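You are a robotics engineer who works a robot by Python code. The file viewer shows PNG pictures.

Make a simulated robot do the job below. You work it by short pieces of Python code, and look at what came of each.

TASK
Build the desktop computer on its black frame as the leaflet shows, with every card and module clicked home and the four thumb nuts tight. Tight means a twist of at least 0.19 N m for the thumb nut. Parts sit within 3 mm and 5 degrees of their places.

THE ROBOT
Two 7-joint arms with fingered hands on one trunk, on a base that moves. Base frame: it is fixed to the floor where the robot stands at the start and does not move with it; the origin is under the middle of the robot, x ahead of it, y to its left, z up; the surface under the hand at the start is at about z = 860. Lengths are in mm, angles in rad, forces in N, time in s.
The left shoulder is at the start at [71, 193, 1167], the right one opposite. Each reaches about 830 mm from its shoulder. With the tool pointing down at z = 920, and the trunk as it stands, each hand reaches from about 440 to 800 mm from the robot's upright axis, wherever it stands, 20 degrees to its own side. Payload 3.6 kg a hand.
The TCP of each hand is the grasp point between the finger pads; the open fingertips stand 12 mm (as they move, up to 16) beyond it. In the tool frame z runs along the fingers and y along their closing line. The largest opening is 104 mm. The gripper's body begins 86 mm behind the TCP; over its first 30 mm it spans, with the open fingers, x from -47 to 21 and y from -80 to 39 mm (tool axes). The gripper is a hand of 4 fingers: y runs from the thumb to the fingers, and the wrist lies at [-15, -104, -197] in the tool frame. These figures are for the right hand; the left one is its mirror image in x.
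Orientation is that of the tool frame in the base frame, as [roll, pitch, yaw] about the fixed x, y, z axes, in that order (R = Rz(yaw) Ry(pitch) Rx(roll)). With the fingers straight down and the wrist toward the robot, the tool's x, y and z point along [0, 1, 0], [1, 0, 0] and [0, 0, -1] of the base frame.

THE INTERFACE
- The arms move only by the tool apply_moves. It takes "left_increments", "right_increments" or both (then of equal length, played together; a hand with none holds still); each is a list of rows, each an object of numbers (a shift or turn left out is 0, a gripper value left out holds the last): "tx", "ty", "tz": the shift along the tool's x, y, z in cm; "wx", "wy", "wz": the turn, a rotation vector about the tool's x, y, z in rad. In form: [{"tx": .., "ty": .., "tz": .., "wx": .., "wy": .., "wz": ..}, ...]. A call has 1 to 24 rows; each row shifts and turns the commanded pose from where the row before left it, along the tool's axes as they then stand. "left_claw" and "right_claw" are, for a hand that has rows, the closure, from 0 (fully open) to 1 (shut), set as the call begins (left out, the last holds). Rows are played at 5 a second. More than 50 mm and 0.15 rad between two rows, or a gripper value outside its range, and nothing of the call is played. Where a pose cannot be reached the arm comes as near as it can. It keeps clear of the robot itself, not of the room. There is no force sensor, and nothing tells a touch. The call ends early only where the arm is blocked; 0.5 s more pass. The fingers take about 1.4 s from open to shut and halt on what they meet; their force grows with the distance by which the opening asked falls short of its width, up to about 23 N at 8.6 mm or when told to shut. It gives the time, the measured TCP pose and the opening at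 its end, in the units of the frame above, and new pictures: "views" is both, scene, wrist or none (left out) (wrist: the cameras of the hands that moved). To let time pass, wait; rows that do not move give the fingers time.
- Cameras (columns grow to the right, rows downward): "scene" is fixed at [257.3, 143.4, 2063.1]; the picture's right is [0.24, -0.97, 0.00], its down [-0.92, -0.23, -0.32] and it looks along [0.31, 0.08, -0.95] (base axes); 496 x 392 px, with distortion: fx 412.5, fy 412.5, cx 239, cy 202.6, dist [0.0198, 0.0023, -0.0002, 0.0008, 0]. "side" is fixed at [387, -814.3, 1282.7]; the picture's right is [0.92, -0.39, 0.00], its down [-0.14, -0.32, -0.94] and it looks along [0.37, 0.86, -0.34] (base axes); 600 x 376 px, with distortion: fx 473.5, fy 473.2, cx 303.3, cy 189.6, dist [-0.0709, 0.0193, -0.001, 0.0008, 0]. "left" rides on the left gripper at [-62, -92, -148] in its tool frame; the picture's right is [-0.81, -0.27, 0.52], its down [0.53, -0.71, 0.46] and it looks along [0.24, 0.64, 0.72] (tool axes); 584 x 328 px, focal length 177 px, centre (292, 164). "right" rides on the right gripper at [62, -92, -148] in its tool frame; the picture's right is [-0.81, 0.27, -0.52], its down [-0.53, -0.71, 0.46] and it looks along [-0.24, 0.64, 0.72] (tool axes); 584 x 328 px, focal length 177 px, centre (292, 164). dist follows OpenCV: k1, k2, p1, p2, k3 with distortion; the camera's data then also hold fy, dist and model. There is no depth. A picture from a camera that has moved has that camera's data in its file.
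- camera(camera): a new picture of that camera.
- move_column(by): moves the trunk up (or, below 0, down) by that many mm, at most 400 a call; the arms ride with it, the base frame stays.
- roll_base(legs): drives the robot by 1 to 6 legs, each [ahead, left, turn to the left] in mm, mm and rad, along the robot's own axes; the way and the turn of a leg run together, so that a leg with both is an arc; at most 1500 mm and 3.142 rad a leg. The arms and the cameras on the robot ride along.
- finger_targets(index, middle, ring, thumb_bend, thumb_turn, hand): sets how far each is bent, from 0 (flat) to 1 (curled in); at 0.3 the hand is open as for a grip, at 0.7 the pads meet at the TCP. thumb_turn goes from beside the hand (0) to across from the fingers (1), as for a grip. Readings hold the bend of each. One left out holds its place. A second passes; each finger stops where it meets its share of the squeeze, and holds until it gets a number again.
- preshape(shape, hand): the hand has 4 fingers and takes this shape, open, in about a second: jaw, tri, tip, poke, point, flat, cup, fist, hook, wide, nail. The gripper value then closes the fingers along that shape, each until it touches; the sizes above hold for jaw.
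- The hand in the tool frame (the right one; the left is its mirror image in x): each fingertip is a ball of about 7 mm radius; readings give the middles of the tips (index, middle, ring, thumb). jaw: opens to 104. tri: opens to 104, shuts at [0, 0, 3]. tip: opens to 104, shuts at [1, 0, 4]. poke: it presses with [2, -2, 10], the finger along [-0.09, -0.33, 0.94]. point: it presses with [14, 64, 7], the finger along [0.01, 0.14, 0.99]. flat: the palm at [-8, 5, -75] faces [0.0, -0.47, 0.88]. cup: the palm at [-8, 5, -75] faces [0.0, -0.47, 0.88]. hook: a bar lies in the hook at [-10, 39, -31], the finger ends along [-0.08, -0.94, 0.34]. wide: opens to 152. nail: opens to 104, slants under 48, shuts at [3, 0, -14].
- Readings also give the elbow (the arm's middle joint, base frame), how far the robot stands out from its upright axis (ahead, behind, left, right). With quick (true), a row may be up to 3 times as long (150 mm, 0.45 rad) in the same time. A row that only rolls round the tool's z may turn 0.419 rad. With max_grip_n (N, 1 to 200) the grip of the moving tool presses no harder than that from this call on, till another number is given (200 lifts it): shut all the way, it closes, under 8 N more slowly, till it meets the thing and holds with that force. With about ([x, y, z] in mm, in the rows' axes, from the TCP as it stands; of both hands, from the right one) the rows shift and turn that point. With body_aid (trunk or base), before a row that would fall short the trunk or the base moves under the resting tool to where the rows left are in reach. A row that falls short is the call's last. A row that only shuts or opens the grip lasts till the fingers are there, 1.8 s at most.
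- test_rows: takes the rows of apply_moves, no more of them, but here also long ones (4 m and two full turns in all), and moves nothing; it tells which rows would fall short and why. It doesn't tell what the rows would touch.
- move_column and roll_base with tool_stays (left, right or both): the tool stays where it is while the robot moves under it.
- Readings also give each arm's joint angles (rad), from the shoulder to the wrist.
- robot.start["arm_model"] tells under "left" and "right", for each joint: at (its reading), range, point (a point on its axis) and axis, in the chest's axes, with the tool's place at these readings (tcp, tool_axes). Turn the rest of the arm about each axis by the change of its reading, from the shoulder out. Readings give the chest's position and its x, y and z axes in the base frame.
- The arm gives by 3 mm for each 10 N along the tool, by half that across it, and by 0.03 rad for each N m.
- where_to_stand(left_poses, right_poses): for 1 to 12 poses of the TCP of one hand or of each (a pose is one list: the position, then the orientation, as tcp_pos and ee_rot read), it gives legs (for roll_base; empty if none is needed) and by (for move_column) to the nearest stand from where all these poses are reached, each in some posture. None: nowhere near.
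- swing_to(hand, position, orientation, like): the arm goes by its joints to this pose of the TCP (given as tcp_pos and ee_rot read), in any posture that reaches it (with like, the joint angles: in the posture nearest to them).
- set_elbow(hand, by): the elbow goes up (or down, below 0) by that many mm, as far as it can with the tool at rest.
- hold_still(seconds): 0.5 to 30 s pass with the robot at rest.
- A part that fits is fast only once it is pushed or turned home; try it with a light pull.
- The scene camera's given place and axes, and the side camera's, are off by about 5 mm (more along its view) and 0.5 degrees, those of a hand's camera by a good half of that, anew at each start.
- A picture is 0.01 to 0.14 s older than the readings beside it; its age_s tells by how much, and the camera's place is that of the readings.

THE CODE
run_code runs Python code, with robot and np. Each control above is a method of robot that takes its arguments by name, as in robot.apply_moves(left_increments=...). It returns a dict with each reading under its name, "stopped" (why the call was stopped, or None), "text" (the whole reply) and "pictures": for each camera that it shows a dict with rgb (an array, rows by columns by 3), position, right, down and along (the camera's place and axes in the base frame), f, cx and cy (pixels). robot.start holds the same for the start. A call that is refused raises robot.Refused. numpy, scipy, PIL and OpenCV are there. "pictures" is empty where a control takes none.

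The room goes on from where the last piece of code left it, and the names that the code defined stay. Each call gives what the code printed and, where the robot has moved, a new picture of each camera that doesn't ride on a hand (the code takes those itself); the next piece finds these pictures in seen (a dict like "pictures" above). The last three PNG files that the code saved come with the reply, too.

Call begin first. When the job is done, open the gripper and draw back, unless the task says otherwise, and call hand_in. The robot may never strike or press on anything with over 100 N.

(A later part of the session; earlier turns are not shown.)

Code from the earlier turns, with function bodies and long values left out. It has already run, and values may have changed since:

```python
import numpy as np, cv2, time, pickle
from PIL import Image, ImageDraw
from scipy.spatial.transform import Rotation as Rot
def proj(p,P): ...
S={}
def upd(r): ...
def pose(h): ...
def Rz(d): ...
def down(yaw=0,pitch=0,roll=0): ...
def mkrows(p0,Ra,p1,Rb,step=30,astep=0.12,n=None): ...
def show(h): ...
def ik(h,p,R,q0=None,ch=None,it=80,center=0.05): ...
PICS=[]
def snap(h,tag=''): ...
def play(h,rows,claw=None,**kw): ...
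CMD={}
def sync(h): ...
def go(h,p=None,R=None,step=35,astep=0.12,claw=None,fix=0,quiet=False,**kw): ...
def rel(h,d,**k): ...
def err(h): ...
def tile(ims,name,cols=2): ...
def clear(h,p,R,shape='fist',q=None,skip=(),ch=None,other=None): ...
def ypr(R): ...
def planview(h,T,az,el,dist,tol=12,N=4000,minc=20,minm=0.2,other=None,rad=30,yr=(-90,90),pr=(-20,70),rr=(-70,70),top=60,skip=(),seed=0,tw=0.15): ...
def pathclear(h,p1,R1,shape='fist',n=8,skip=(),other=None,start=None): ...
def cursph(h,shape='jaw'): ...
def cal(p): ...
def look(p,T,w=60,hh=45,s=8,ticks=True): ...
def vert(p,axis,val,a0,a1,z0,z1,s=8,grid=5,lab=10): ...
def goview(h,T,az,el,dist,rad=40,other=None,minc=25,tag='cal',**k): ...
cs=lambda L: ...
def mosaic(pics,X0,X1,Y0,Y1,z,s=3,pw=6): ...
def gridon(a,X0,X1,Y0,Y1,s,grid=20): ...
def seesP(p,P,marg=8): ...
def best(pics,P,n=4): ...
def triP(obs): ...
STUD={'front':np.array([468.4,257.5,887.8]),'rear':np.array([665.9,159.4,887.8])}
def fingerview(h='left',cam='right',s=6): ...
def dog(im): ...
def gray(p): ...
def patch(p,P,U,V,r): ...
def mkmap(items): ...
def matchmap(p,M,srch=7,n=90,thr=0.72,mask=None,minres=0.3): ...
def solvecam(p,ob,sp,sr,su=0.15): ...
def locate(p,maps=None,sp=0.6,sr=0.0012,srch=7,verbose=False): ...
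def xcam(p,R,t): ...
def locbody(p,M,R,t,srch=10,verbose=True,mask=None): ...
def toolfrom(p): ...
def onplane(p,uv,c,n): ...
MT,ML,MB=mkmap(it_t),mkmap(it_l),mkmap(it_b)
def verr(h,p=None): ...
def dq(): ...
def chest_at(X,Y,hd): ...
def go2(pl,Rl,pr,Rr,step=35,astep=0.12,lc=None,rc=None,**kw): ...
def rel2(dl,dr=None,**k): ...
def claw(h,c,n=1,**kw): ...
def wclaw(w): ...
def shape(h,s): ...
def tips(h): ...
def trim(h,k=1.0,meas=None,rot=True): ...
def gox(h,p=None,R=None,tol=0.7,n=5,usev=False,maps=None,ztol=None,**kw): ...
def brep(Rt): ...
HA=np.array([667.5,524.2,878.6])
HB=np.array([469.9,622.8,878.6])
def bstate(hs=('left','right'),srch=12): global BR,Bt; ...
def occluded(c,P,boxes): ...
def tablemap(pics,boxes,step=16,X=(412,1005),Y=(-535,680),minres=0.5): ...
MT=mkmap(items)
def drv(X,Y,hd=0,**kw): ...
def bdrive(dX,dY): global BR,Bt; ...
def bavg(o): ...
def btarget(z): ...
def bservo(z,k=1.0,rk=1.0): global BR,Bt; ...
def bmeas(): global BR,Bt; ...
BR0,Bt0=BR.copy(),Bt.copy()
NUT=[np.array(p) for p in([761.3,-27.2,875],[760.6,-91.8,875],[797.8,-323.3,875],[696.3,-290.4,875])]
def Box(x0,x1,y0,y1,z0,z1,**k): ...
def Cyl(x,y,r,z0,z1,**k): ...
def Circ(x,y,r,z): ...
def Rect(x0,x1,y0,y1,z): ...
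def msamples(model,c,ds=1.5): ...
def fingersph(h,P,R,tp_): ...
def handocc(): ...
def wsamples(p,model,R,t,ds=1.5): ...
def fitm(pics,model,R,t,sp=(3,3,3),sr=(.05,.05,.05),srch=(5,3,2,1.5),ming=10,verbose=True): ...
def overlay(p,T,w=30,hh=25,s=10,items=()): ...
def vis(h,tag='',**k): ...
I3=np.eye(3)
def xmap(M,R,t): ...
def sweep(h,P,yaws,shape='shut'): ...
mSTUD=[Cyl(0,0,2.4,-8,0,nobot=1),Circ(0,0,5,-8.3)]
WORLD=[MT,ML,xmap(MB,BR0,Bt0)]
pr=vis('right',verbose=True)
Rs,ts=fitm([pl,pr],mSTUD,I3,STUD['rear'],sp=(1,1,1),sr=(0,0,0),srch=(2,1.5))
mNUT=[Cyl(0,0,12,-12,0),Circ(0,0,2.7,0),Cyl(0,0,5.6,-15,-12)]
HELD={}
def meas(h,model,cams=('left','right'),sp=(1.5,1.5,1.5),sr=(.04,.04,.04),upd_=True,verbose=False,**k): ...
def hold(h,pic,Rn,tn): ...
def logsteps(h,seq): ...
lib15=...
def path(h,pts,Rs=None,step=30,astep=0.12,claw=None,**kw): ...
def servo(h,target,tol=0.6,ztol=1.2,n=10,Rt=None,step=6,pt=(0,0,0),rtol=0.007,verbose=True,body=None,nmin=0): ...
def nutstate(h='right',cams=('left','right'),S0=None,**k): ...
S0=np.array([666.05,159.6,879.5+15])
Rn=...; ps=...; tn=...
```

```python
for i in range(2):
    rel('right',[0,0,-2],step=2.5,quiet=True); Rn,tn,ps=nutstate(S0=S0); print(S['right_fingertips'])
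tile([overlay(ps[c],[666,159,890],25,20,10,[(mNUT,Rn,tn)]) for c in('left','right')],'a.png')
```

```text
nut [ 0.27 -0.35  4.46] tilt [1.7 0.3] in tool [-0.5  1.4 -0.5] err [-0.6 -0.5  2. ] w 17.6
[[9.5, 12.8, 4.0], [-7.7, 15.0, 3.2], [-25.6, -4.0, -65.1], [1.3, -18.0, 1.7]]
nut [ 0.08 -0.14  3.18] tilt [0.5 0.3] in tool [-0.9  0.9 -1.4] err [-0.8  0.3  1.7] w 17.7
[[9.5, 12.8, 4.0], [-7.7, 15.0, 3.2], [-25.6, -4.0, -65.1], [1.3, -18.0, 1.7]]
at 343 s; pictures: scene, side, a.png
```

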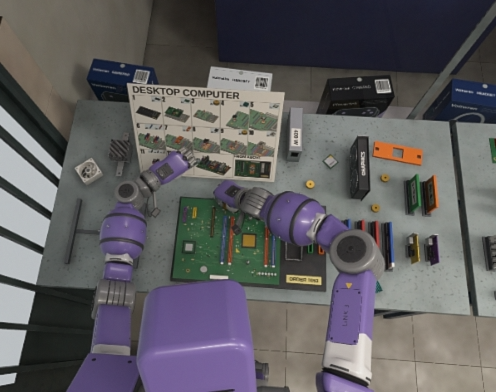

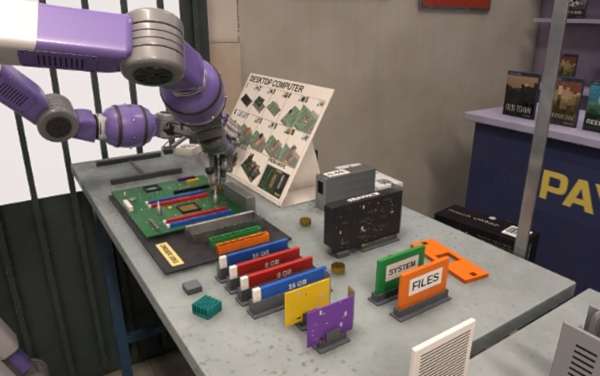

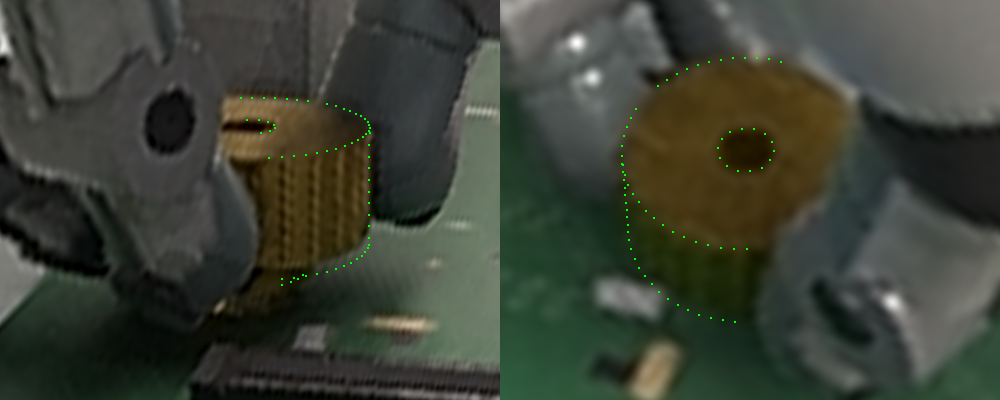

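```python
def yawof(h): return ypr(CMD[h][1])[0]
def turn(h,dy,dz=0,astep=0.14,**k):
    P,R=CMD[h]; return go(h,P+[0,0,dz],Rz(dy)@R,astep=astep,quiet=True,**k)
turn('right',-45); Rn,tn,ps=nutstate(S0=S0); print(S['right_fingertips'],S['right_joint angles'])
turn('right',-45); Rn,tn,ps=nutstate(S0=S0); print(S['right_fingertips'],S['right_joint angles'])
tile([overlay(ps[c],[666,159,890],25,20,10,[(mNUT,Rn,tn)]) for c in('left','right')],'a.png')
```

```text
nut [ 0.18 -0.11  3.28] tilt [-0.4  0.2] in tool [-0.1  0.5 -2.4] err [0.  0.6 0.9] w 18.5
[[9.5, 12.8, 4.0], [-7.7, 15.0, 3.2], [-25.6, -4.0, -65.1], [1.4, -17.1, 2.1]] [1.655, 0.213, -1.937, 1.422, 0.724, -1.005, 1.541]
nut [ 0.38 -0.27  3.02] tilt [-1.1 -0.3] in tool [ 1.3 -2.2 -3.7] err [ 1.5 -2.1 -0.7] w 17.9
[[9.8, 13.5, 3.9], [-8.1, 14.2, 4.3], [-25.6, -4.0, -65.1], [1.0, -18.3, 3.2]] [1.553, -0.035, -1.805, 1.098, 0.81, -1.501, 2.019]
at 346 s; pictures: scene, side, a.png
```

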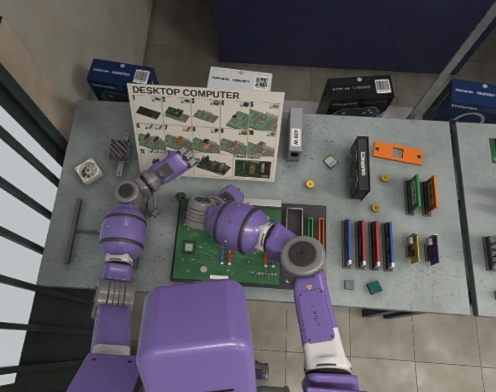

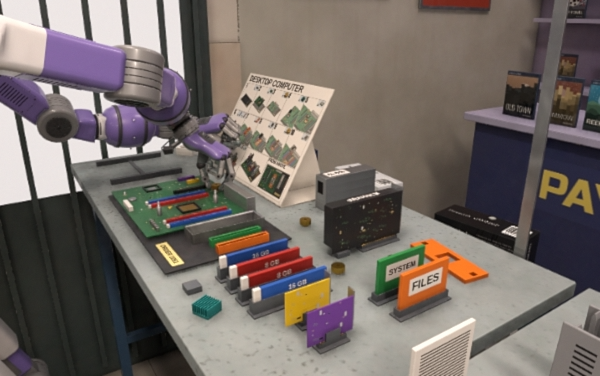

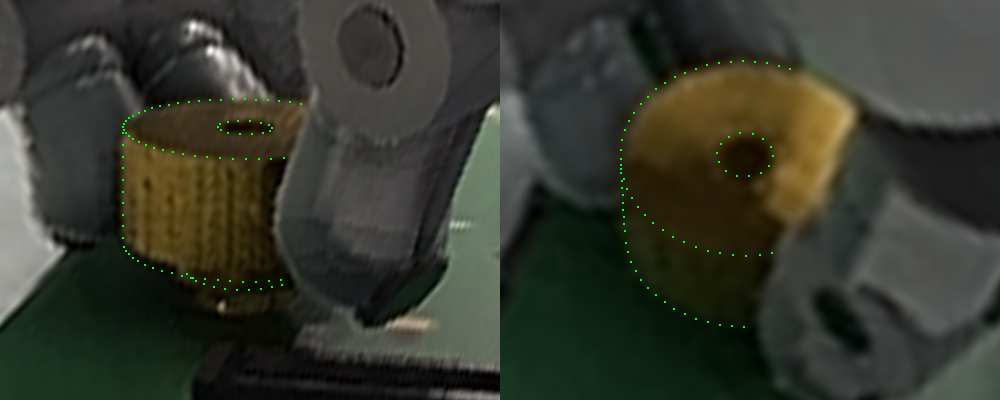

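```python
mNUT=[Cyl(0,0,12,-11,0),Circ(0,0,2.7,0),Cyl(0,0,6,-15,-11)]
def nutz(c,S0,z,cams=None):
    ps=[vis(k) for k in (cams or [c])]; R_,t_=fitm(ps,mNUT,I3,S0+[0,0,z],sp=(.3,.3,1),sr=(.01,.01,0),srch=(3,2,1.5),verbose=False); return t_[2]-S0[2],ps
def stroke(h,S0,z,y0,y1,F,off=np.zeros(3),wopen=31,cam='left',report=True):
    claw(h,wclaw(wopen)); P=S0+[0,0,z-1.5]-off
    go(h,P,down(y0),astep=0.145,quiet=True); e0=err(h)
    claw(h,1,max_grip_n=F); w=S[h+'_width']; f0=np.array(S[h+'_fingertips'])
    go(h,P+[0,0,-0.2],down(y1),astep=0.12,quiet=True); e1=err(h); f1=np.array(S[h+'_fingertips']); w1=S[h+'_width']
    z,ps=nutz(cam,S0,z)
    if report: print('z %.2f'%z,'w',w,w1,'e0',e0[:3],'e1',e1,'dx',(f1-f0)[[0,1,3],0].round(1),S['clock'])
    return z,ps
z=3.0
for i in range(5): z,ps=stroke('right',S0,z,52,-42,10,off=np.array([0.3,-0.3,-1.]))
tile([overlay(ps[0],[666,159,890],25,20,10,[(mNUT,I3,S0+[0,0,z])])],'a.png')
```

```text
z 2.98 w 18.7 18.1 e0 [ 0.1  0.3 -0.8] e1 [-0.4 -0.3 -0.2  5.8  5.   4.2] dx [-0.2  0.1 -1.8] 355.4
z 2.73 w 17.8 17.0 e0 [ 1.1  0.1 -0.3] e1 [ 0.1  0.4 -0.4  0.3  1.9  2.2] dx [0.6 0.8 0. ] 364.0
z 2.59 w 18.2 18.5 e0 [0.1 0.3 0.5] e1 [ 0.8 -0.1  0.2  4.4  4.9  1.2] dx [1.4 0.3 0. ] 372.9
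z 2.45 w 16.7 15.0 e0 [1.  0.3 0.9] e1 [ 0.9 -0.2  1.3 -4.   1.5  1.2] dx [0.6 0.1 0. ] 382.0
z 2.27 w 16.8 16.0 e0 [-0.5 -1.3  1.3] e1 [-0.3  0.7 -0.1  4.3  6.3  3.2] dx [ 0.7 -0.1 -0.6] 390.7
at 391 s; pictures: scene, side, a.png
```

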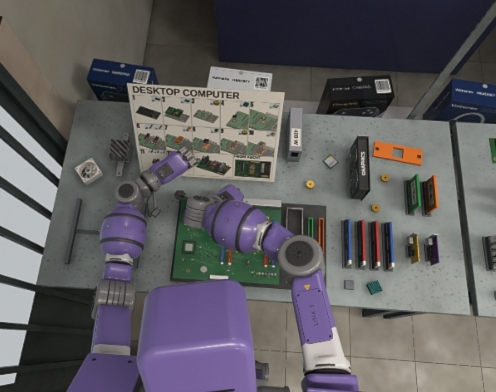

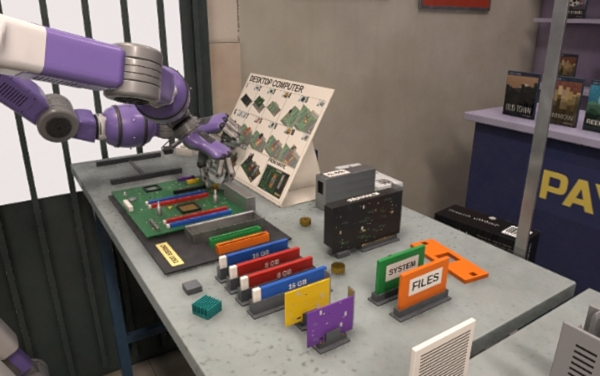

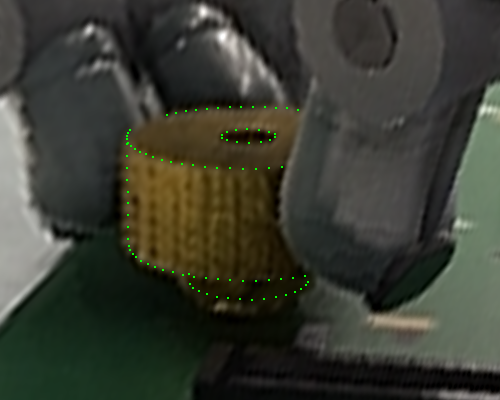

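```python
t=time.time()
for i in range(11):
    z,ps=stroke('right',S0,z,52,-42,10,off=np.array([0.3,-0.1,0.2]))
print(time.time()-t)
tile([overlay(ps[0],[666,159,890],25,20,10,[(mNUT,I3,S0+[0,0,z])])],'a.png')
```

```text
z 2.06 w 16.2 15.6 e0 [ 0.5  0.1 -0.1] e1 [ 0.2 -0.1  0.3  0.8  5.4  2.2] dx [ 0.  -0.2 -0.7] 399.2
z 1.91 w 17.8 14.4 e0 [ 1.4 -1.1  0.4] e1 [ 0.4 -0.5  1.7  6.4  7.1  1.2] dx [-0.7  1.1 -1. ] 407.7
z 1.55 w 18.6 17.2 e0 [ 2.  -0.   0.9] e1 [ 0.1 -1.7  1.2  2.2  5.5  4.2] dx [ 1.   0.9 -0.7] 416.7
z 1.58 w 20.3 19.0 e0 [-1.1 -0.2  1.7] e1 [-0.9 -0.6  0.5  2.9  6.2  5.2] dx [-1.3 -0.7 -0.1] 425.6
z 1.40 w 17.6 16.1 e0 [ 0.2  1.3 -0.3] e1 [0.3 1.2 1.2 3.2 0.6 1.2] dx [-1.   0.  -2.1] 434.7
z 1.21 w 16.1 14.9 e0 [0.6 1.2 1.1] e1 [ 0.1 -0.1  0.2 -1.8  2.4  5.2] dx [-0.2 -1.5  0.1] 443.3
z 0.93 w 17.7 16.6 e0 [1.4 1.7 1.4] e1 [ 0.4 -0.1  1.   2.5  1.3  4.2] dx [ 0.  -1.   0.2] 452.0
z 0.72 w 19.4 17.7 e0 [0.9 0.4 1.6] e1 [ 0.5 -0.1  1.6  5.2  2.8  6.2] dx [1.3 0.  0. ] 461.2
z 0.63 w 18.7 16.9 e0 [-0.1 -0.3  1.7] e1 [-0.1  0.3  1.5  2.6 -0.2  3.2] dx [ 0.8  0.  -0.6] 469.9
z 0.37 w 18.6 16.7 e0 [0.9 0.4 2.5] e1 [-0.1 -0.2  2.3  0.3  1.9  7.2] dx [ 0.  1. -1.] 479.0
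z 0.30 w 17.3 15.6 e0 [0.8 0.7 2.3] e1 [ 2.   0.4  2.1  3.2  0.6 10.2] dx [-0.4  0.3 -2.1] 488.3
229.69564151763916
at 488 s; pictures: scene, side, a.png
```

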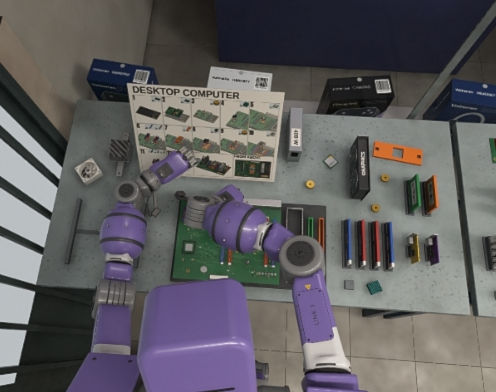

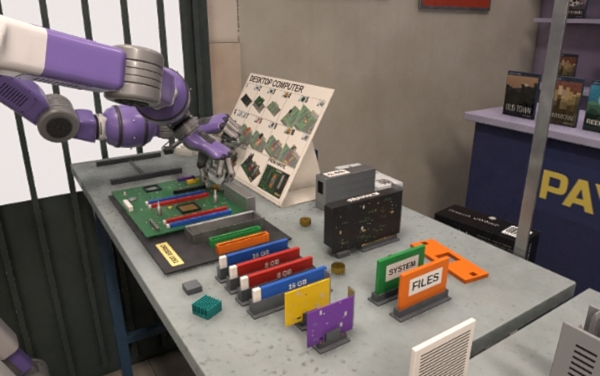

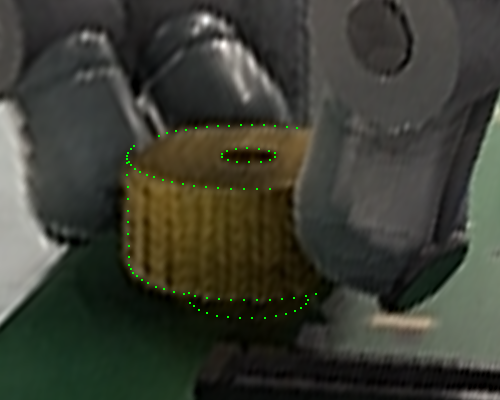

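```python
def springback(h,wopen=31):
    a=vis(h); fa=np.array(S[h+'_fingertips']); qa=np.array(S[h+'_joint angles']); claw(h,wclaw(wopen)); b=vis(h); fb=np.array(S[h+'_fingertips'])
    rv=Rot.from_matrix(a['tool'][1]@b['tool'][1].T).as_rotvec()*1e3
    print('springback mrad',rv.round(1),'mm',(a['tool'][0]-b['tool'][0]).round(1),'tips dx',(fa-fb)[[0,1,3],0].round(1),'dq',((qa-np.array(S[h+'_joint angles']))*1e3).round(),'free err',verr(h,b)); return rv
springback('right')
trim('right',0.8)
for i in range(3):
    z,ps=stroke('right',S0,z,52,-42,10,off=np.array([0,0,-0.7])); springback('right')
```

```text
springback mrad [-0.4 -2.1  2.1] mm [0.3 0.2 0.2] tips dx [-0.4 -0.5 -1. ] dq [ 0.  2.  0.  2. -2.  0.  0.] free err [ 1.9 -0.3  1.7  3.2  1.   8.1]
z 0.26 w 17.9 17.5 e0 [0.1 0.8 2.4] e1 [-1.3  0.2  2.6  0.2  3.3  4.2] dx [0.8 0.  0.8] 497.8
springback mrad [7.9 2.1 4.1] mm [-0.1 -2.3  0.7] tips dx [ 1.3 -0.7  1.9] dq [ 2.  4.  4.  2.  0.  5. -3.] free err [-1.3  1.9  1.7 -7.4  0.5 -0.2]
z 0.24 w 18.4 16.1 e0 [-0.8  0.7  1.6] e1 [ 0.5  1.2  2.7 -1.6 -4.8  6.2] dx [-0.2  0.   0. ] 506.7
springback mrad [ 4.2 -5.1  1. ] mm [ 4.5 -0.9  0.2] tips dx [ 0.7 -1.1 -0.2] dq [ 1. -2.  2.  0.  0.  2.  2.] free err [-2.8  1.3  2.  -7.7 -2.5  3.4]
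z 0.19 w 16.6 15.2 e0 [0.8 0.3 2. ] e1 [ 1.1  0.5  2.5 -1.7 -1.9  1.2] dx [1.  0.  1.2] 516.3
springback mrad [ 2.6 -3.   0.4] mm [ 3.2 -2.4  1.4] tips dx [1.  1.2 0.1] dq [ 2.  0.  2.  0. -1.  2.  2.] free err [-1.8  2.3  0.7 -4.5 -2.3  0.3]
at 518 s; pictures: scene, side
```

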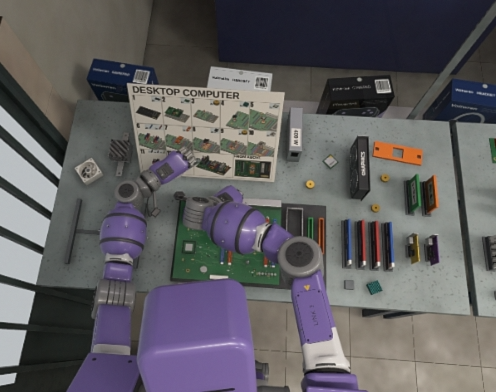

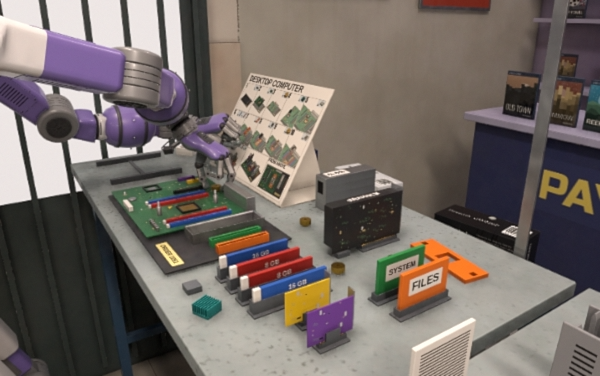

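```python
def unwrap(p,C,z0=-9.5,z1=-2,half=60):
    a0=np.degrees(np.arctan2(*(p['position']-C)[1::-1])); a=np.radians(np.round(a0)+np.arange(-half,half,0.5)); zz=np.linspace(z0,z1,12)
    Q=C+np.stack([12*np.cos(a)[None]+0*zz[:,None],12*np.sin(a)[None]+0*zz[:,None],zz[:,None]+0*a[None]],-1); uv=proj(p,Q).astype(np.float32)
    return cv2.remap(p['rgb'],uv[...,0],uv[...,1],cv2.INTER_CUBIC)
claw('right',wclaw(31)); go('right',S0+[0,0,-0.5],down(45),quiet=True); trim('right',0.7); go('right',S0+[0,0,-0.8],down(45),quiet=True); print(verr('right'))
pl=vis('left'); _,Cn=fitm([pl],mNUT,I3,S0+[0,0,z],sp=(.5,.5,1),sr=(0,0,0),srch=(3,2,1.5))
claw('right',1,max_grip_n=200); upd(robot.hold_still(seconds=1.5)); U=[]
def snapU():
    q=cal(snap('left')); q=dict(pl,rgb=q['rgb']); U.append(unwrap(q,Cn)); print(round(yawof('right')),S['right_width'],np.array(S['right_fingertips'])[[0,1,3]].ravel(),err('right'))
snapU()
for i in range(14): turn('right',-5); snapU()
springback('right'); snapU()
Image.fromarray(np.vstack(U)).resize((960,len(U)*36),Image.BICUBIC).save('a.png')
```

```text
[-0.3 -0.5  0.9 -2.  -1.3 -2.6]
fit [665.85 159.57 894.83] rot [ 0.  0. -0.] n [96] inl 0.85
45 16.9 [  8.6  13.7   3.4  -9.2  15.6   3.9   0.2 -16.7   3.2] [-0.8  1.2  0.6 -1.8  0.4 -2.2]
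40 17.0 [  8.6  13.7   3.4  -8.7  16.7   4.3  -1.2 -17.    3.2] [-0.8  1.1  0.2 -1.   1.2  4. ]
35 16.6 [  8.6  13.7   3.4  -8.7  16.7   4.3  -1.6 -16.8   3.5] [-0.8  1.3  0.2 -0.1  1.9  4.3]
30 15.9 [  8.1  13.9   2.8 -10.4  14.9   3.8  -1.7 -15.9   2.4] [-0.8  0.9  0.2  3.2  2.5  4.6]
25 15.8 [  8.1  13.9   2.8  -8.9  14.1   3.4  -3.3 -16.2   2.9] [-0.8  1.   0.2 -1.2  0.1  5.8]
20 15.7 [  8.1  13.9   2.8  -9.5  14.9   3.7  -4.  -16.1   2.8] [-0.8  1.   0.2 -1.7 -1.2  5.1]
15 15.7 [  8.8  13.4   3.6 -10.   15.3   4.2  -4.  -16.1   2.8] [-0.8  1.   0.1 -0.  -3.7  3.4]
10 14.9 [ 10.7  13.9   4.1 -10.8  13.2   3.1  -2.9 -15.1   2.1] [-1.2 -0.1  0.1  1.7  1.9  8.6]
5 14.8 [  9.8  14.7   2.8 -11.2  12.2   2.4  -2.8 -16.    1. ] [-1.   0.   0.1  1.9  1.8  1.9]
0 14.6 [ 10.   15.    3.6 -10.4  13.1   3.5  -3.7 -14.8   1.9] [-1.1  0.1  0.3  3.   1.6 10.2]
-5 15.3 [  7.2  15.6   4.4 -10.5  12.1   2.9  -1.5 -15.5   1.6] [-1.  -3.1  0.6  1.1  1.5  8.4]
-10 15.2 [  7.3  14.4   5.  -10.5  12.1   2.9  -3.4 -16.6   1.8] [-1.  -3.   0.6 -3.8  1.3  8.7]
-15 15.2 [  7.3  14.4   5.  -10.5  12.1   2.9  -3.4 -16.6   1.8] [-1.2 -3.3  0.4 -2.7  1.3  5. ]
-20 15.2 [  7.1  16.1   4.4 -10.5  12.1   2.9  -3.4 -16.6   1.8] [-1.5 -3.2  0.6 -2.1  0.1  9.2]
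-25 15.2 [  6.5  14.6   4.5 -10.5  12.1   2.9  -3.4 -16.6   1.8] [-1.4 -3.1  0.6 -3.4  2.2 11.5]
springback mrad [-2.2  1.2 11.3] mm [-1.9 -2.  -0. ] tips dx [-1.8 -2.3 -3.9] dq [ 0.  9. -3. 12. -4.  7. -4.] free err [ 0.5 -0.3  0.7 -2.7  1.5  2.9]
-25 33.8 [  8.3  22.3   2.9  -8.2  22.4   3.4   0.5 -24.    2.1] [ 0.8 -0.6  0.9 -1.1  2.3  4.5]
at 534 s; pictures: scene, side, a.png
```

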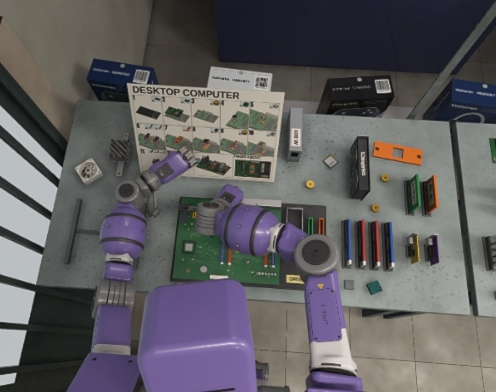

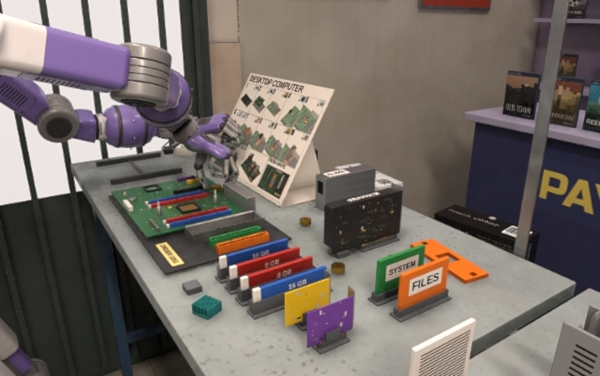

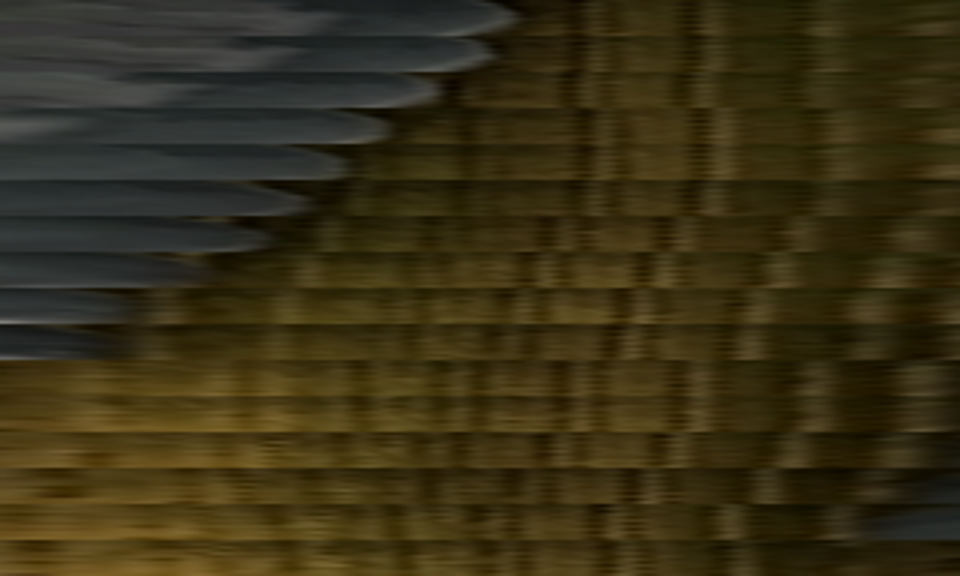

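```python
def phase(u):
    g=u.astype(float).sum(2).mean(0); g=np.log(g+10); g=g-cv2.GaussianBlur(g[None],(0,0),15)[0]
    col=u.astype(float).mean(0); ok=(col[:,0]>1.8*col[:,2]); ok=cv2.erode(ok.astype(np.uint8)[None],np.ones((1,21),np.uint8))[0]>0
    a=np.arange(len(g))*.5; c=(g*ok*np.hanning(len(g))*np.exp(-2j*np.pi*a/15)).sum(); return np.degrees(-np.angle(c))/24,abs(c)
def tighten(h,S0,z,y0,y1,cam='left',dy=5,wopen=31,dz=-0.8):
    claw(h,wclaw(wopen)); go(h,S0+[0,0,z+dz],down(y0),quiet=True); trim(h,0.5); go(h,S0+[0,0,z+dz],down(y0),quiet=True)
    pl=vis(cam); _,Cn=fitm([pl],mNUT,I3,S0+[0,0,z],sp=(.5,.5,1),sr=(0,0,0),srch=(3,2,1.5),verbose=False)
    claw(h,1,max_grip_n=200); upd(robot.hold_still(seconds=1.0)); U=[];E=[]
    def f(): U.append(unwrap(dict(pl,rgb=snap(cam)['rgb']),Cn)); E.append(err(h)[5])
    f()
    for i in range(int(round((y0-y1)/dy))): turn(h,-dy); f()
    print('w',S[h+'_width'],'z',round(Cn[2]-S0[2],2)); springback(h,wopen); f()
    ph=np.array([phase(u)[0] for u in U]); d=(np.diff(ph)+10)%15-10
    print('nut turn',np.cumsum(d).round(0),'yawerr',np.round(E))
    return Image.fromarray(np.vstack(U)).resize((480,len(U)*18),Image.BICUBIC)
tighten('right',S0,0.2,45,-25).save('a.png')
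```

```text
w 3.5 z 0.22
springback mrad [-9.5 -4.4 -5.5] mm [ 3.8 -6.7 -4.7] tips dx [-1.  -2.1 20.4] dq [ -3.   3.  -5.  -5. -12.   2.   3.] free err [ 0.5  0.6  4.5  8.  -1.6 -4.4]
nut turn [  0.  -2.  -0.  -0.  -1.  -3.  -7.  -6.  -7.  -9. -10.  -9. -18. -20. -27.] yawerr [-4.  0. -3.  5.  8. 10. 13.  8. -0.  5.  7.  5. -3. -7. -8. -4.]
at 551 s; pictures: scene, side, a.png
```

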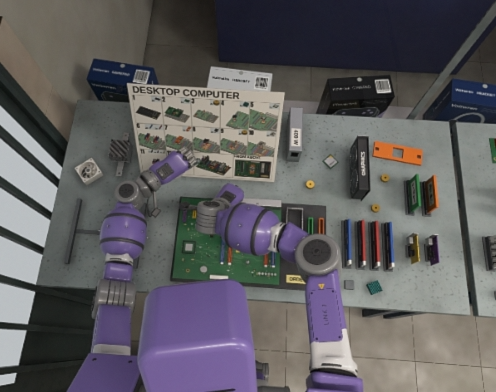

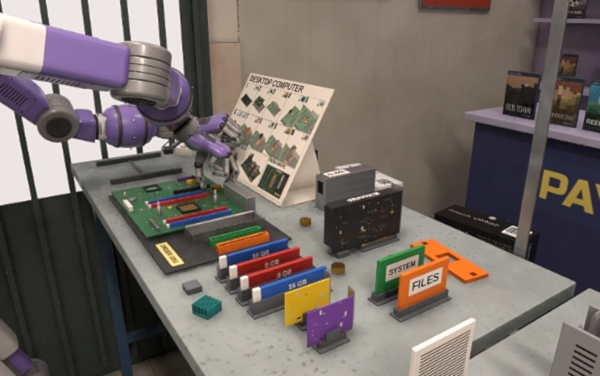

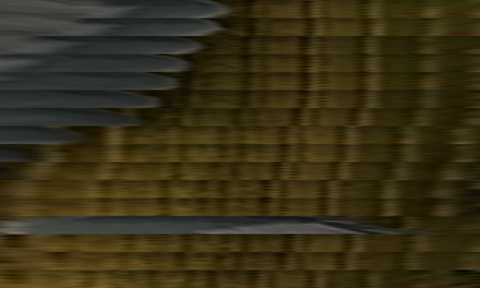

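```python
rel('right',[0,0,50],step=10,quiet=True); claw('right',wclaw(38)); trim('right',.7); print(S['right_fingertips'])
pl=vis('left',verbose=True); pr=vis('right',verbose=True); R_,t_=fitm([pl,pr],mNUT,I3,S0,sp=(1,1,1),sr=(.03,.03,0))
pr2=locate(PICS[pr['id']],maps=[MT,ML]); brep(locbody(pr2,MB,BR0,Bt0))
tile([overlay(p,[666,159,890],25,20,10,[(mNUT,R_,t_)]) for p in(pl,pr)],'a.png')
go('right',[660,100,990],down(0),quiet=True)
print(pathclear('left',[640,400,1060],down(-20,20,10)))
go('left',[720,330,1020],down(-50,35,25),quiet=True); go('left',[600,400,1060],down(0,15,0),quiet=True); show('left')
drv(130,-60,0); show('right')
```

```text
[[9.1, 25.7, 3.5], [-9.3, 26.0, 4.0], [-24.8, -7.7, -56.1], [-0.3, -27.1, 2.6]]
loc n 34 / 40 med 0.09 d [-0.8 -1.4  0.8  1.2 -0.7 -0.1]
loc n 111 / 128 med 0.16 d [-0.7 -0.1  0.4  0.1  2.9  0.5]
fit [665.96 159.79 894.95] rot [-0.   0.3 -0.2] n [113, 94] inl 0.76
body n 50 / 54 med 0.09
 A [666.5 159.5 879.6]  B [468.3 256.9 879.7] rot deg [0.03 0.01 0.35]
((46.3, 'leaf'), np.float64(0.42), np.float64(0.0))
left pos [ 602.9  400.7 1056.6] ypr [-0.7 14.8  0.7] w 0.1 q [0.508, 0.752, -0.058, 2.22, 0.538, -1.407, 0.456] elb [ 236.  531. 1063.] t 557.6
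base [125.2 -60.9  -0.3]
right pos [665.  -88.6 991.3] ypr [ 0.   0.3 -0.1] w 36.8 q [1.78, 0.438, -1.787, 1.703, 0.822, -1.213, 1.475] elb [ 452. -360. 1258.] t 559.7
at 560 s; pictures: scene, side, a.png
```

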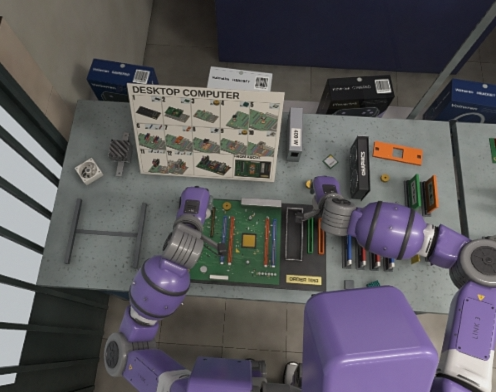

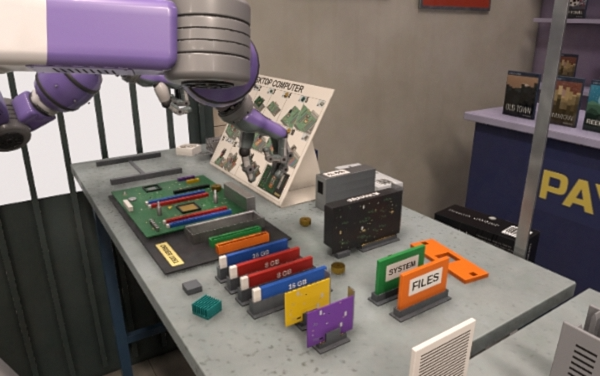

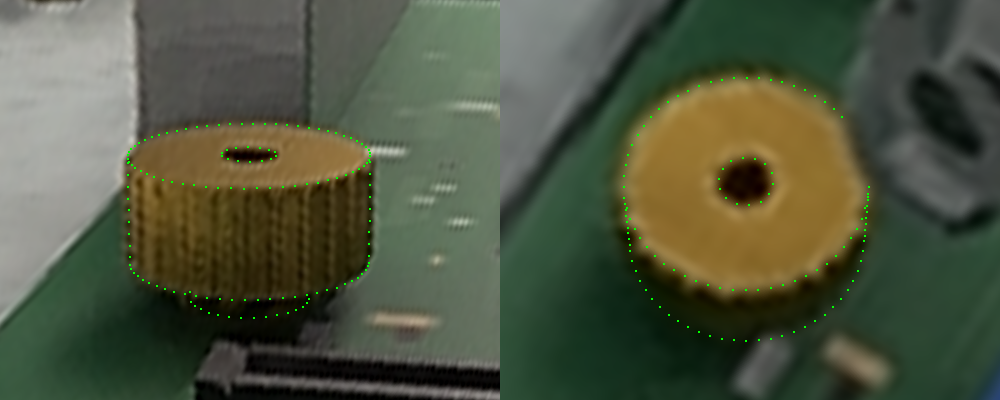

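```python
BR0=Rz(0.35); Bt0=np.array([567.5,208.35,879.7])-BR0@(HA+HB)/2; WORLD=[MT,ML,xmap(MB,BR0,Bt0)]
TOOL=(I3,np.zeros(3))
def picknut(h,N,yaw=0,F=10):
    go(h,N+[0,0,60],down(yaw),claw=wclaw(38),quiet=True); go(h,N+[0,0,25],quiet=True,step=15); trim(h,.6)
    p=vis(h); _,t_=fitm([p],mNUT,I3,N,sp=(2,2,.01),sr=(0,0,0))
    servo(h,t_+Rz(yaw)@[-0.5,0,-0.7],body=TOOL,Rt=down(yaw),tol=1.0,ztol=0.8,n=6)
    claw(h,1,max_grip_n=F); upd(robot.hold_still(seconds=0.5)); rel(h,[0,0,40],step=8,quiet=True)
    HELD[h]=(down(yaw).T,np.array([0,0.5,-1.])); Rn,tn,ps=meas(h,mNUT,[h],sp=(2,2,1),sr=(.02,.02,0),verbose=True); print(HELD[h][1].round(1),S[h+'_width'])
    return overlay(ps[h],tn,25,20,8,[(mNUT,Rn,tn)])
picknut('right',NUT[1]).save('a.png')
go('right',[640,-80,990],down(40),quiet=True)
for b in [(0,200,0),(-20,150,15),(0,230,20),(30,120,15)]:
    ch=chest_at(*b); q=None; out=[]
    for y in (110,90,45,0,-45,-70,-90):
        r=ik('right',np.array([468,257,895.]),down(y),ch=ch,q0=q); q=r['q']; out.append((y,round(float(r['marg']),2),round(float(q[5]),1)))
    print(b,out)
```

```text
fit [760.25 -91.73 875.  ] rot [-0. -0. -0.] n [70] inl 0.91
servo 2 [ 1.6  3.2 28.3] [0.3 0.5 0.2] rot [ 0.  2. -1.]
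fit [761.86 -91.98 915.46] rot [-0.   0.2  0.2] n [63] inl 0.89
[ 1.1  2.6 -1.1] 17.0
(0, 200, 0) [(110, 0.61, -1.0), (90, 0.72, -0.7), (45, 0.64, -0.7), (0, 0.62, -1.4), (-45, 0.31, -1.6), (-70, 0.16, -1.7), (-90, 0.04, -1.7)]
(-20, 150, 15) [(110, 0.82, -0.9), (90, 0.73, -0.6), (45, 0.7, -0.8), (0, 0.59, -1.4), (-45, 0.43, -1.6), (-70, 0.29, -1.6), (-90, 0.17, -1.7)]
(0, 230, 20) [(110, 0.79, -0.8), (90, 0.64, -0.5), (45, 0.55, -0.8), (0, 0.52, -1.5), (-45, 0.37, -1.6), (-70, 0.12, -1.6), (-90, 0.0, -1.6)]
(30, 120, 15) [(110, 0.8, -0.8), (90, 0.59, -0.5), (45, 0.73, -0.9), (0, 0.45, -1.6), (-45, 0.33, -1.6), (-70, 0.22, -1.7), (-90, 0.1, -1.7)]
at 568 s; pictures: scene, side, a.png
```

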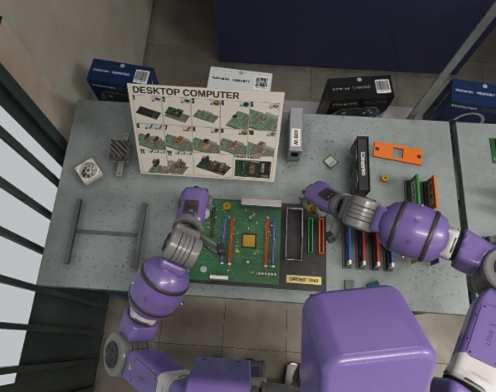

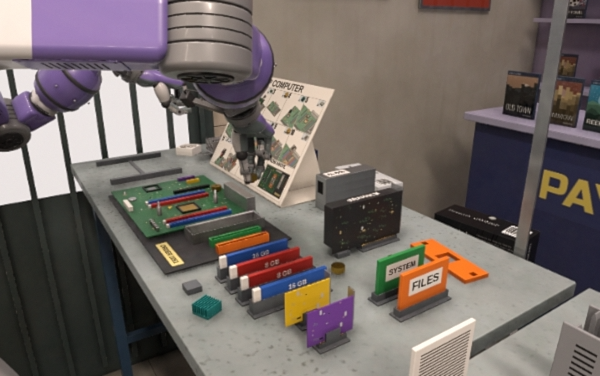

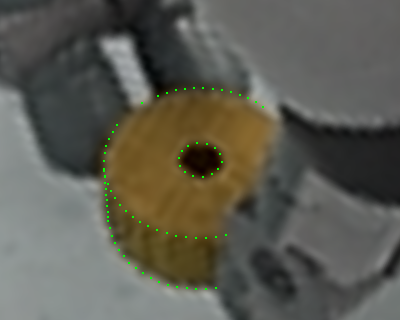

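```python
go('left',[580,230,1060],down(0,15,0),quiet=True)
drv(-10,150,12); show('left'); show('right')
go('right',[468,257,925],down(95),quiet=True); trim('right',.7)
oth=sweep('right',[468,257,895],(100,70,35,0,-25,-50))
p=goview('left',[468,257,892],75,14,(130,260),rad=28,other=oth,minc=22,N=15000,tol=35,yr=(-120,60))
show('left')
Rn,tn,ps=meas('right',mNUT,sp=(2,2,2),sr=(.05,.05,0),verbose=True); print(HELD['right'][1].round(1))
Rs,ts=fitm(list(ps.values()),mSTUD,I3,STUD['front'],sp=(1,1,1),sr=(0,0,0),srch=(2,1.5))
tile([overlay(p,[468,257,905],32,32,7,[(mNUT,Rn,tn),(mSTUD,Rs,ts)]) for p in ps.values()],'a.png')
```

```text
base [-12.2 147.   11.4]
left pos [ 379.2  527.4 1058.8] ypr [11.1 14.9  0.7] w 0.1 q [0.374, 0.803, 0.068, 2.292, 0.593, -1.384, 0.454] elb [ -10.  573. 1068.] t 571.5
right pos [499.1 233.4 989.9] ypr [51.7 -0.4 -0.2] w 17.4 q [1.82, 0.569, -1.84, 1.728, 1.108, -0.757, 0.684] elb [ 361. -121. 1268.] t 571.5
view left res 1.52 [588. 331. 901.] [-64.6  37.1  28. ] q [ 1.45  0.51 -1.99  1.01  0.89  0.58  0.15] clear (22.5, 'foam')
left pos [588.  337.  896.3] ypr [-65.2  36.5  28.5] w 0.1 q [0.812, 0.22, -0.276, 0.979, 1.702, -0.836, -1.908] elb [ 151.  440. 1033.] t 579.6
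fit [467.03 260.05 926.82] rot [95.1 -0.7 -0.6] n [44, 55] inl 0.68
[ 0.5  1.3 -0.2]
fit [468.41 257.18 888.09] rot [0. 0. 0.] n [36, 36] inl 0.67
at 580 s; pictures: scene, side, a.png
```

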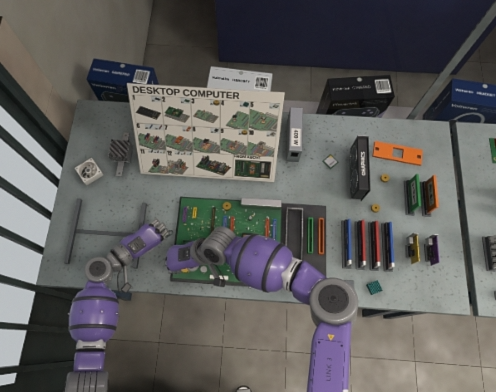

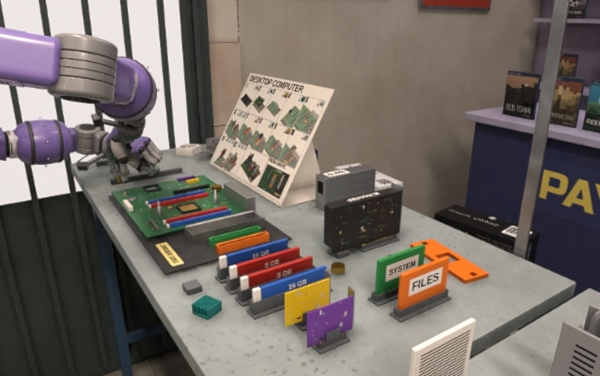

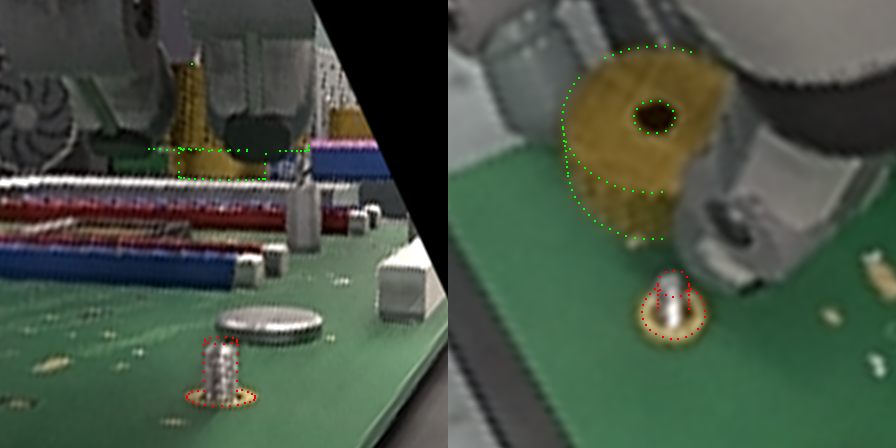

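```python
trim('left',1)
S0=np.array([468.4,257.25,879.7+15])
p=servo('right',S0+[0,0,11.5],tol=0.6,nmin=2,n=6)
Rn,tn,ps=nutstate(S0=S0)
p=servo('right',S0+[0,0,11.5],tol=0.6,nmin=1,n=4)
for i in range(4):
    rel('right',[0,0,-2.6],step=2.6,quiet=True); Rn,tn,ps=nutstate(S0=S0)
tile([overlay(ps[c],S0+[0,0,-3],25,20,8,[(mNUT,Rn,tn)]) for c in('left','right')],'a.png')
```

```text
servo 7 [-0.7  0.   0.8] [ 1.8 -0.  -1.2] [0.6 0.5 0.8] rot [0. 0. 0.]
nut [ 0.03  0.76 12.97] tilt [-1.  -0.6] in tool [ 1.   1.6 -0.9] err [-0.3  0.5 -0.7] w 16.4
servo 5 [-1.4  0.3  0.3] [-1.4 -0.1  1.8] [0.6 0.2 0.3] rot [0. 0. 0.]
nut [ 2.14 -1.65  7.98] tilt [-2.2 -1.4] in tool [ 1.   2.2 -0.6] err [-0.2 -1.3  0.2] w 16.5
nut [ 3.01 -1.16  7.73] tilt [-2.  -1.4] in tool [-0.8  0.9 -0.8] err [-1.3  0.3  2.5] w 16.5
nut [ 4.37 -0.49  7.12] tilt [-0.5 -0.9] in tool [ 0.2 -0.7 -2.7] err [1.  2.7 2.5] w 16.8
nut [ 4.74 -2.29  9.08] tilt [-0.  -0.9] in tool [-0.5 -0.9 -3.1] err [0.7 1.1 6.7] w 16.2
at 590 s; pictures: scene, side, a.png
```

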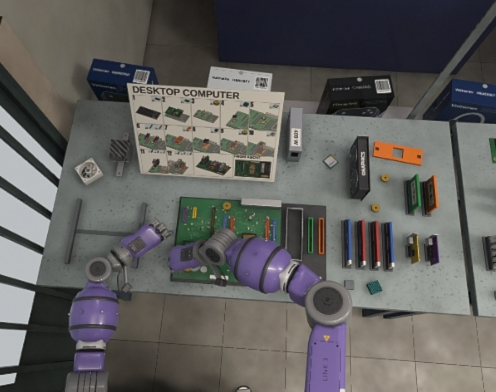

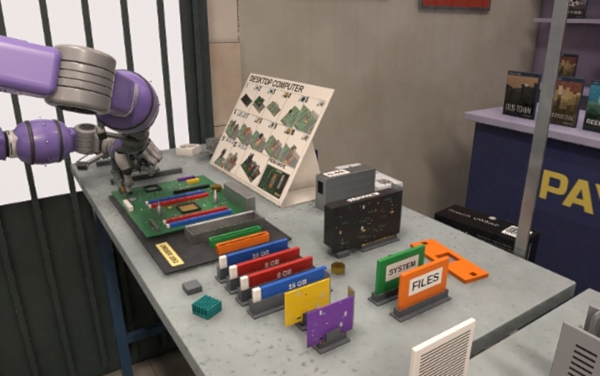

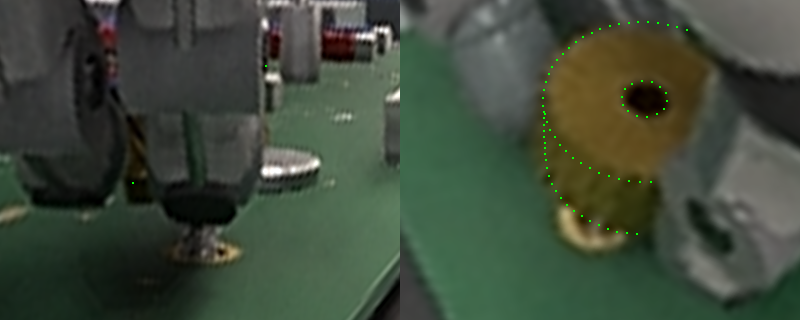

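```python
rel('right',[0,0,16],step=5,quiet=True); turn('right',-70)
Rn,tn,ps=meas('right',mNUT,sp=(2,2,2),sr=(.15,.15,0),verbose=True); print(HELD['right'][1].round(1),np.degrees(Rn[:2,2]),S['right_fingertips'])
tile([overlay(ps[c],tn+[0,0,-8],25,20,10,[(mNUT,Rn,tn)]) for c in('left','right')],'a.png')
```

```text
fit [471.25 255.84 911.36] rot [24.8 -2.1  0.7] n [91, 57] inl 0.59
[ 1.1 -1.3 -3.7] [-1.62243076 -1.47882975] [[8.6, 14.9, 2.7], [-8.9, 14.1, 3.0], [-25.5, -3.6, -65.8], [-0.6, -16.2, 2.3]]
at 594 s; pictures: scene, side, a.png
```

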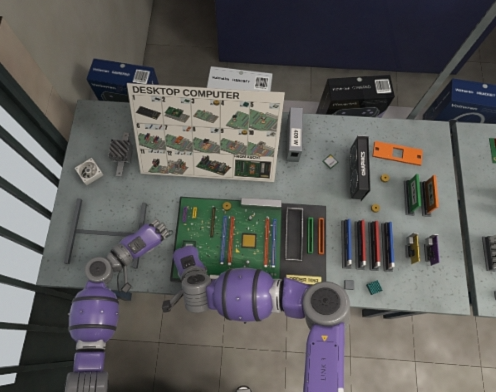

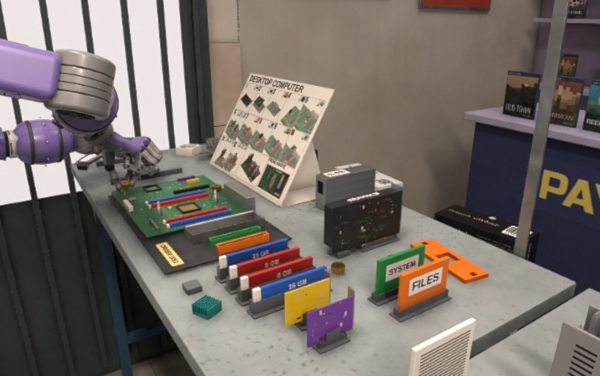

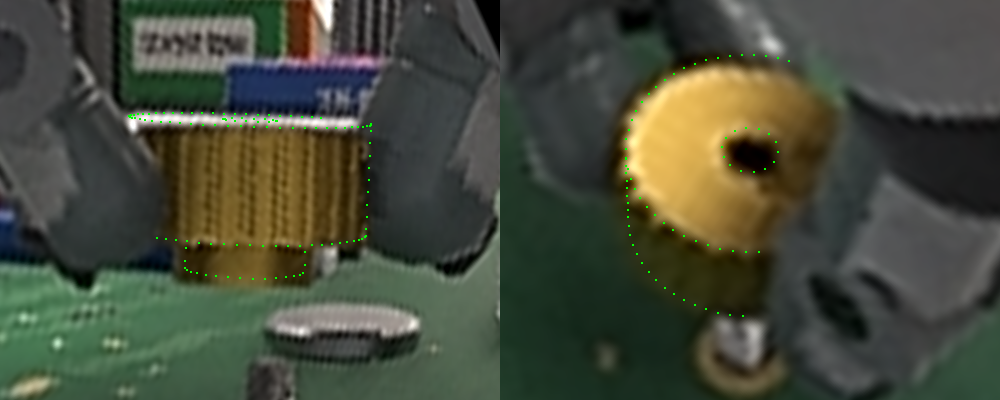

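```python
src=open('lib14.py').read()
src=src.replace("ming=10,verbose=True):","ming=10,verbose=True,feat=None):").replace("np.sqrt(p['rgb'].astype(np.float32)*128)","(feat or f_std)(p['rgb'].astype(np.float32))")
src=src.replace("I3=np.eye(3)","""I3=np.eye(3)
def f_std(a): return np.sqrt(a*128)
def f_gold(a):
    s=a.sum(2)+25; return np.dstack([np.clip((a[...,0]-a[...,2])/s,0.03,0.25)*350,np.sqrt(a[...,0]*128)*.35,np.sqrt(a[...,1]*128)*.1]).astype(np.float32)
""")
open('lib14.py','w').write(src); exec(src)
mNUT=[Cyl(0,0,12.2,-11,0),Circ(0,0,2.6,0),Cyl(0,0,6.8,-15,-11)]
def nutstate(h='right',cams=('left','right'),S0=None,v=True,**k):
    Rn,tn,ps=meas(h,mNUT,cams,sr=(.04,.04,0),feat=f_gold,srch=(4,3,2,1.5),**k); b=tn+Rn@[0,0,-15]+[0,0,15]-S0
    if v: print('nut',b.round(1),'tilt',np.degrees(Rn[:2,2]).round(1),'in tool',HELD[h][1].round(1),'err',verr(h,ps[h])[:3],'w',S[h+'_width'])
    return Rn,tn,ps,b
def nuton(h,S0,ztip,tries=4,cams=('left','right')):
    "ztip: height of the stud tip over the seat"
    offs=[]
    for k in range(tries):
        for i in range(8):
            Rn,tn,ps,b=nutstate(h,cams,S0,v=False); offs.append(b-CMD[h][0]); om=np.mean(offs[-6:],0)
            if len(offs)>2 and np.linalg.norm(b[:2])<0.6 and 0.8<b[2]-ztip<3.5: break
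            pc=np.array([0,0,ztip+2.3])-om; path(h,[pc+[0,0,2.5],pc],step=6)
        print('try',k,'after',i,b.round(1))
        go(h,np.r_[CMD[h][0][:2],ztip-1.7-om[2]],step=2,quiet=True); Rn,tn,ps,b=nutstate(h,cams,S0)
        if np.linalg.norm(b[:2])<1.1:
            rel(h,[0,0,-2.5],step=2,quiet=True); Rn,tn,ps,b=nutstate(h,cams,S0)
            if b[2]<ztip-2: return True,Rn,tn,ps
        go(h,np.r_[CMD[h][0][:2],ztip+3-om[2]],step=3,quiet=True)
    return False,Rn,tn,ps
ok,Rn,tn,ps=nuton('right',S0,8.3); print(ok)
tile([overlay(ps[c],tn+[0,0,-8],25,20,10,[(mNUT,Rn,tn)]) for c in('left','right')],'a.png')
```

```text
try 0 after 3 [ 0.4 -0.1 11.6]
nut [ 0.8 -0.1  6.3] tilt [-0.8 -2.3] in tool [ 2.3 -0.1 -4. ] err [ 1.2  0.3 -2. ] w 16.8
nut [0.2 0.8 5.5] tilt [-2.7 -0.7] in tool [ 1.6  0.8 -3.2] err [-1.   1.8  0.4] w 16.8
True
at 597 s; pictures: scene, side, a.png
```

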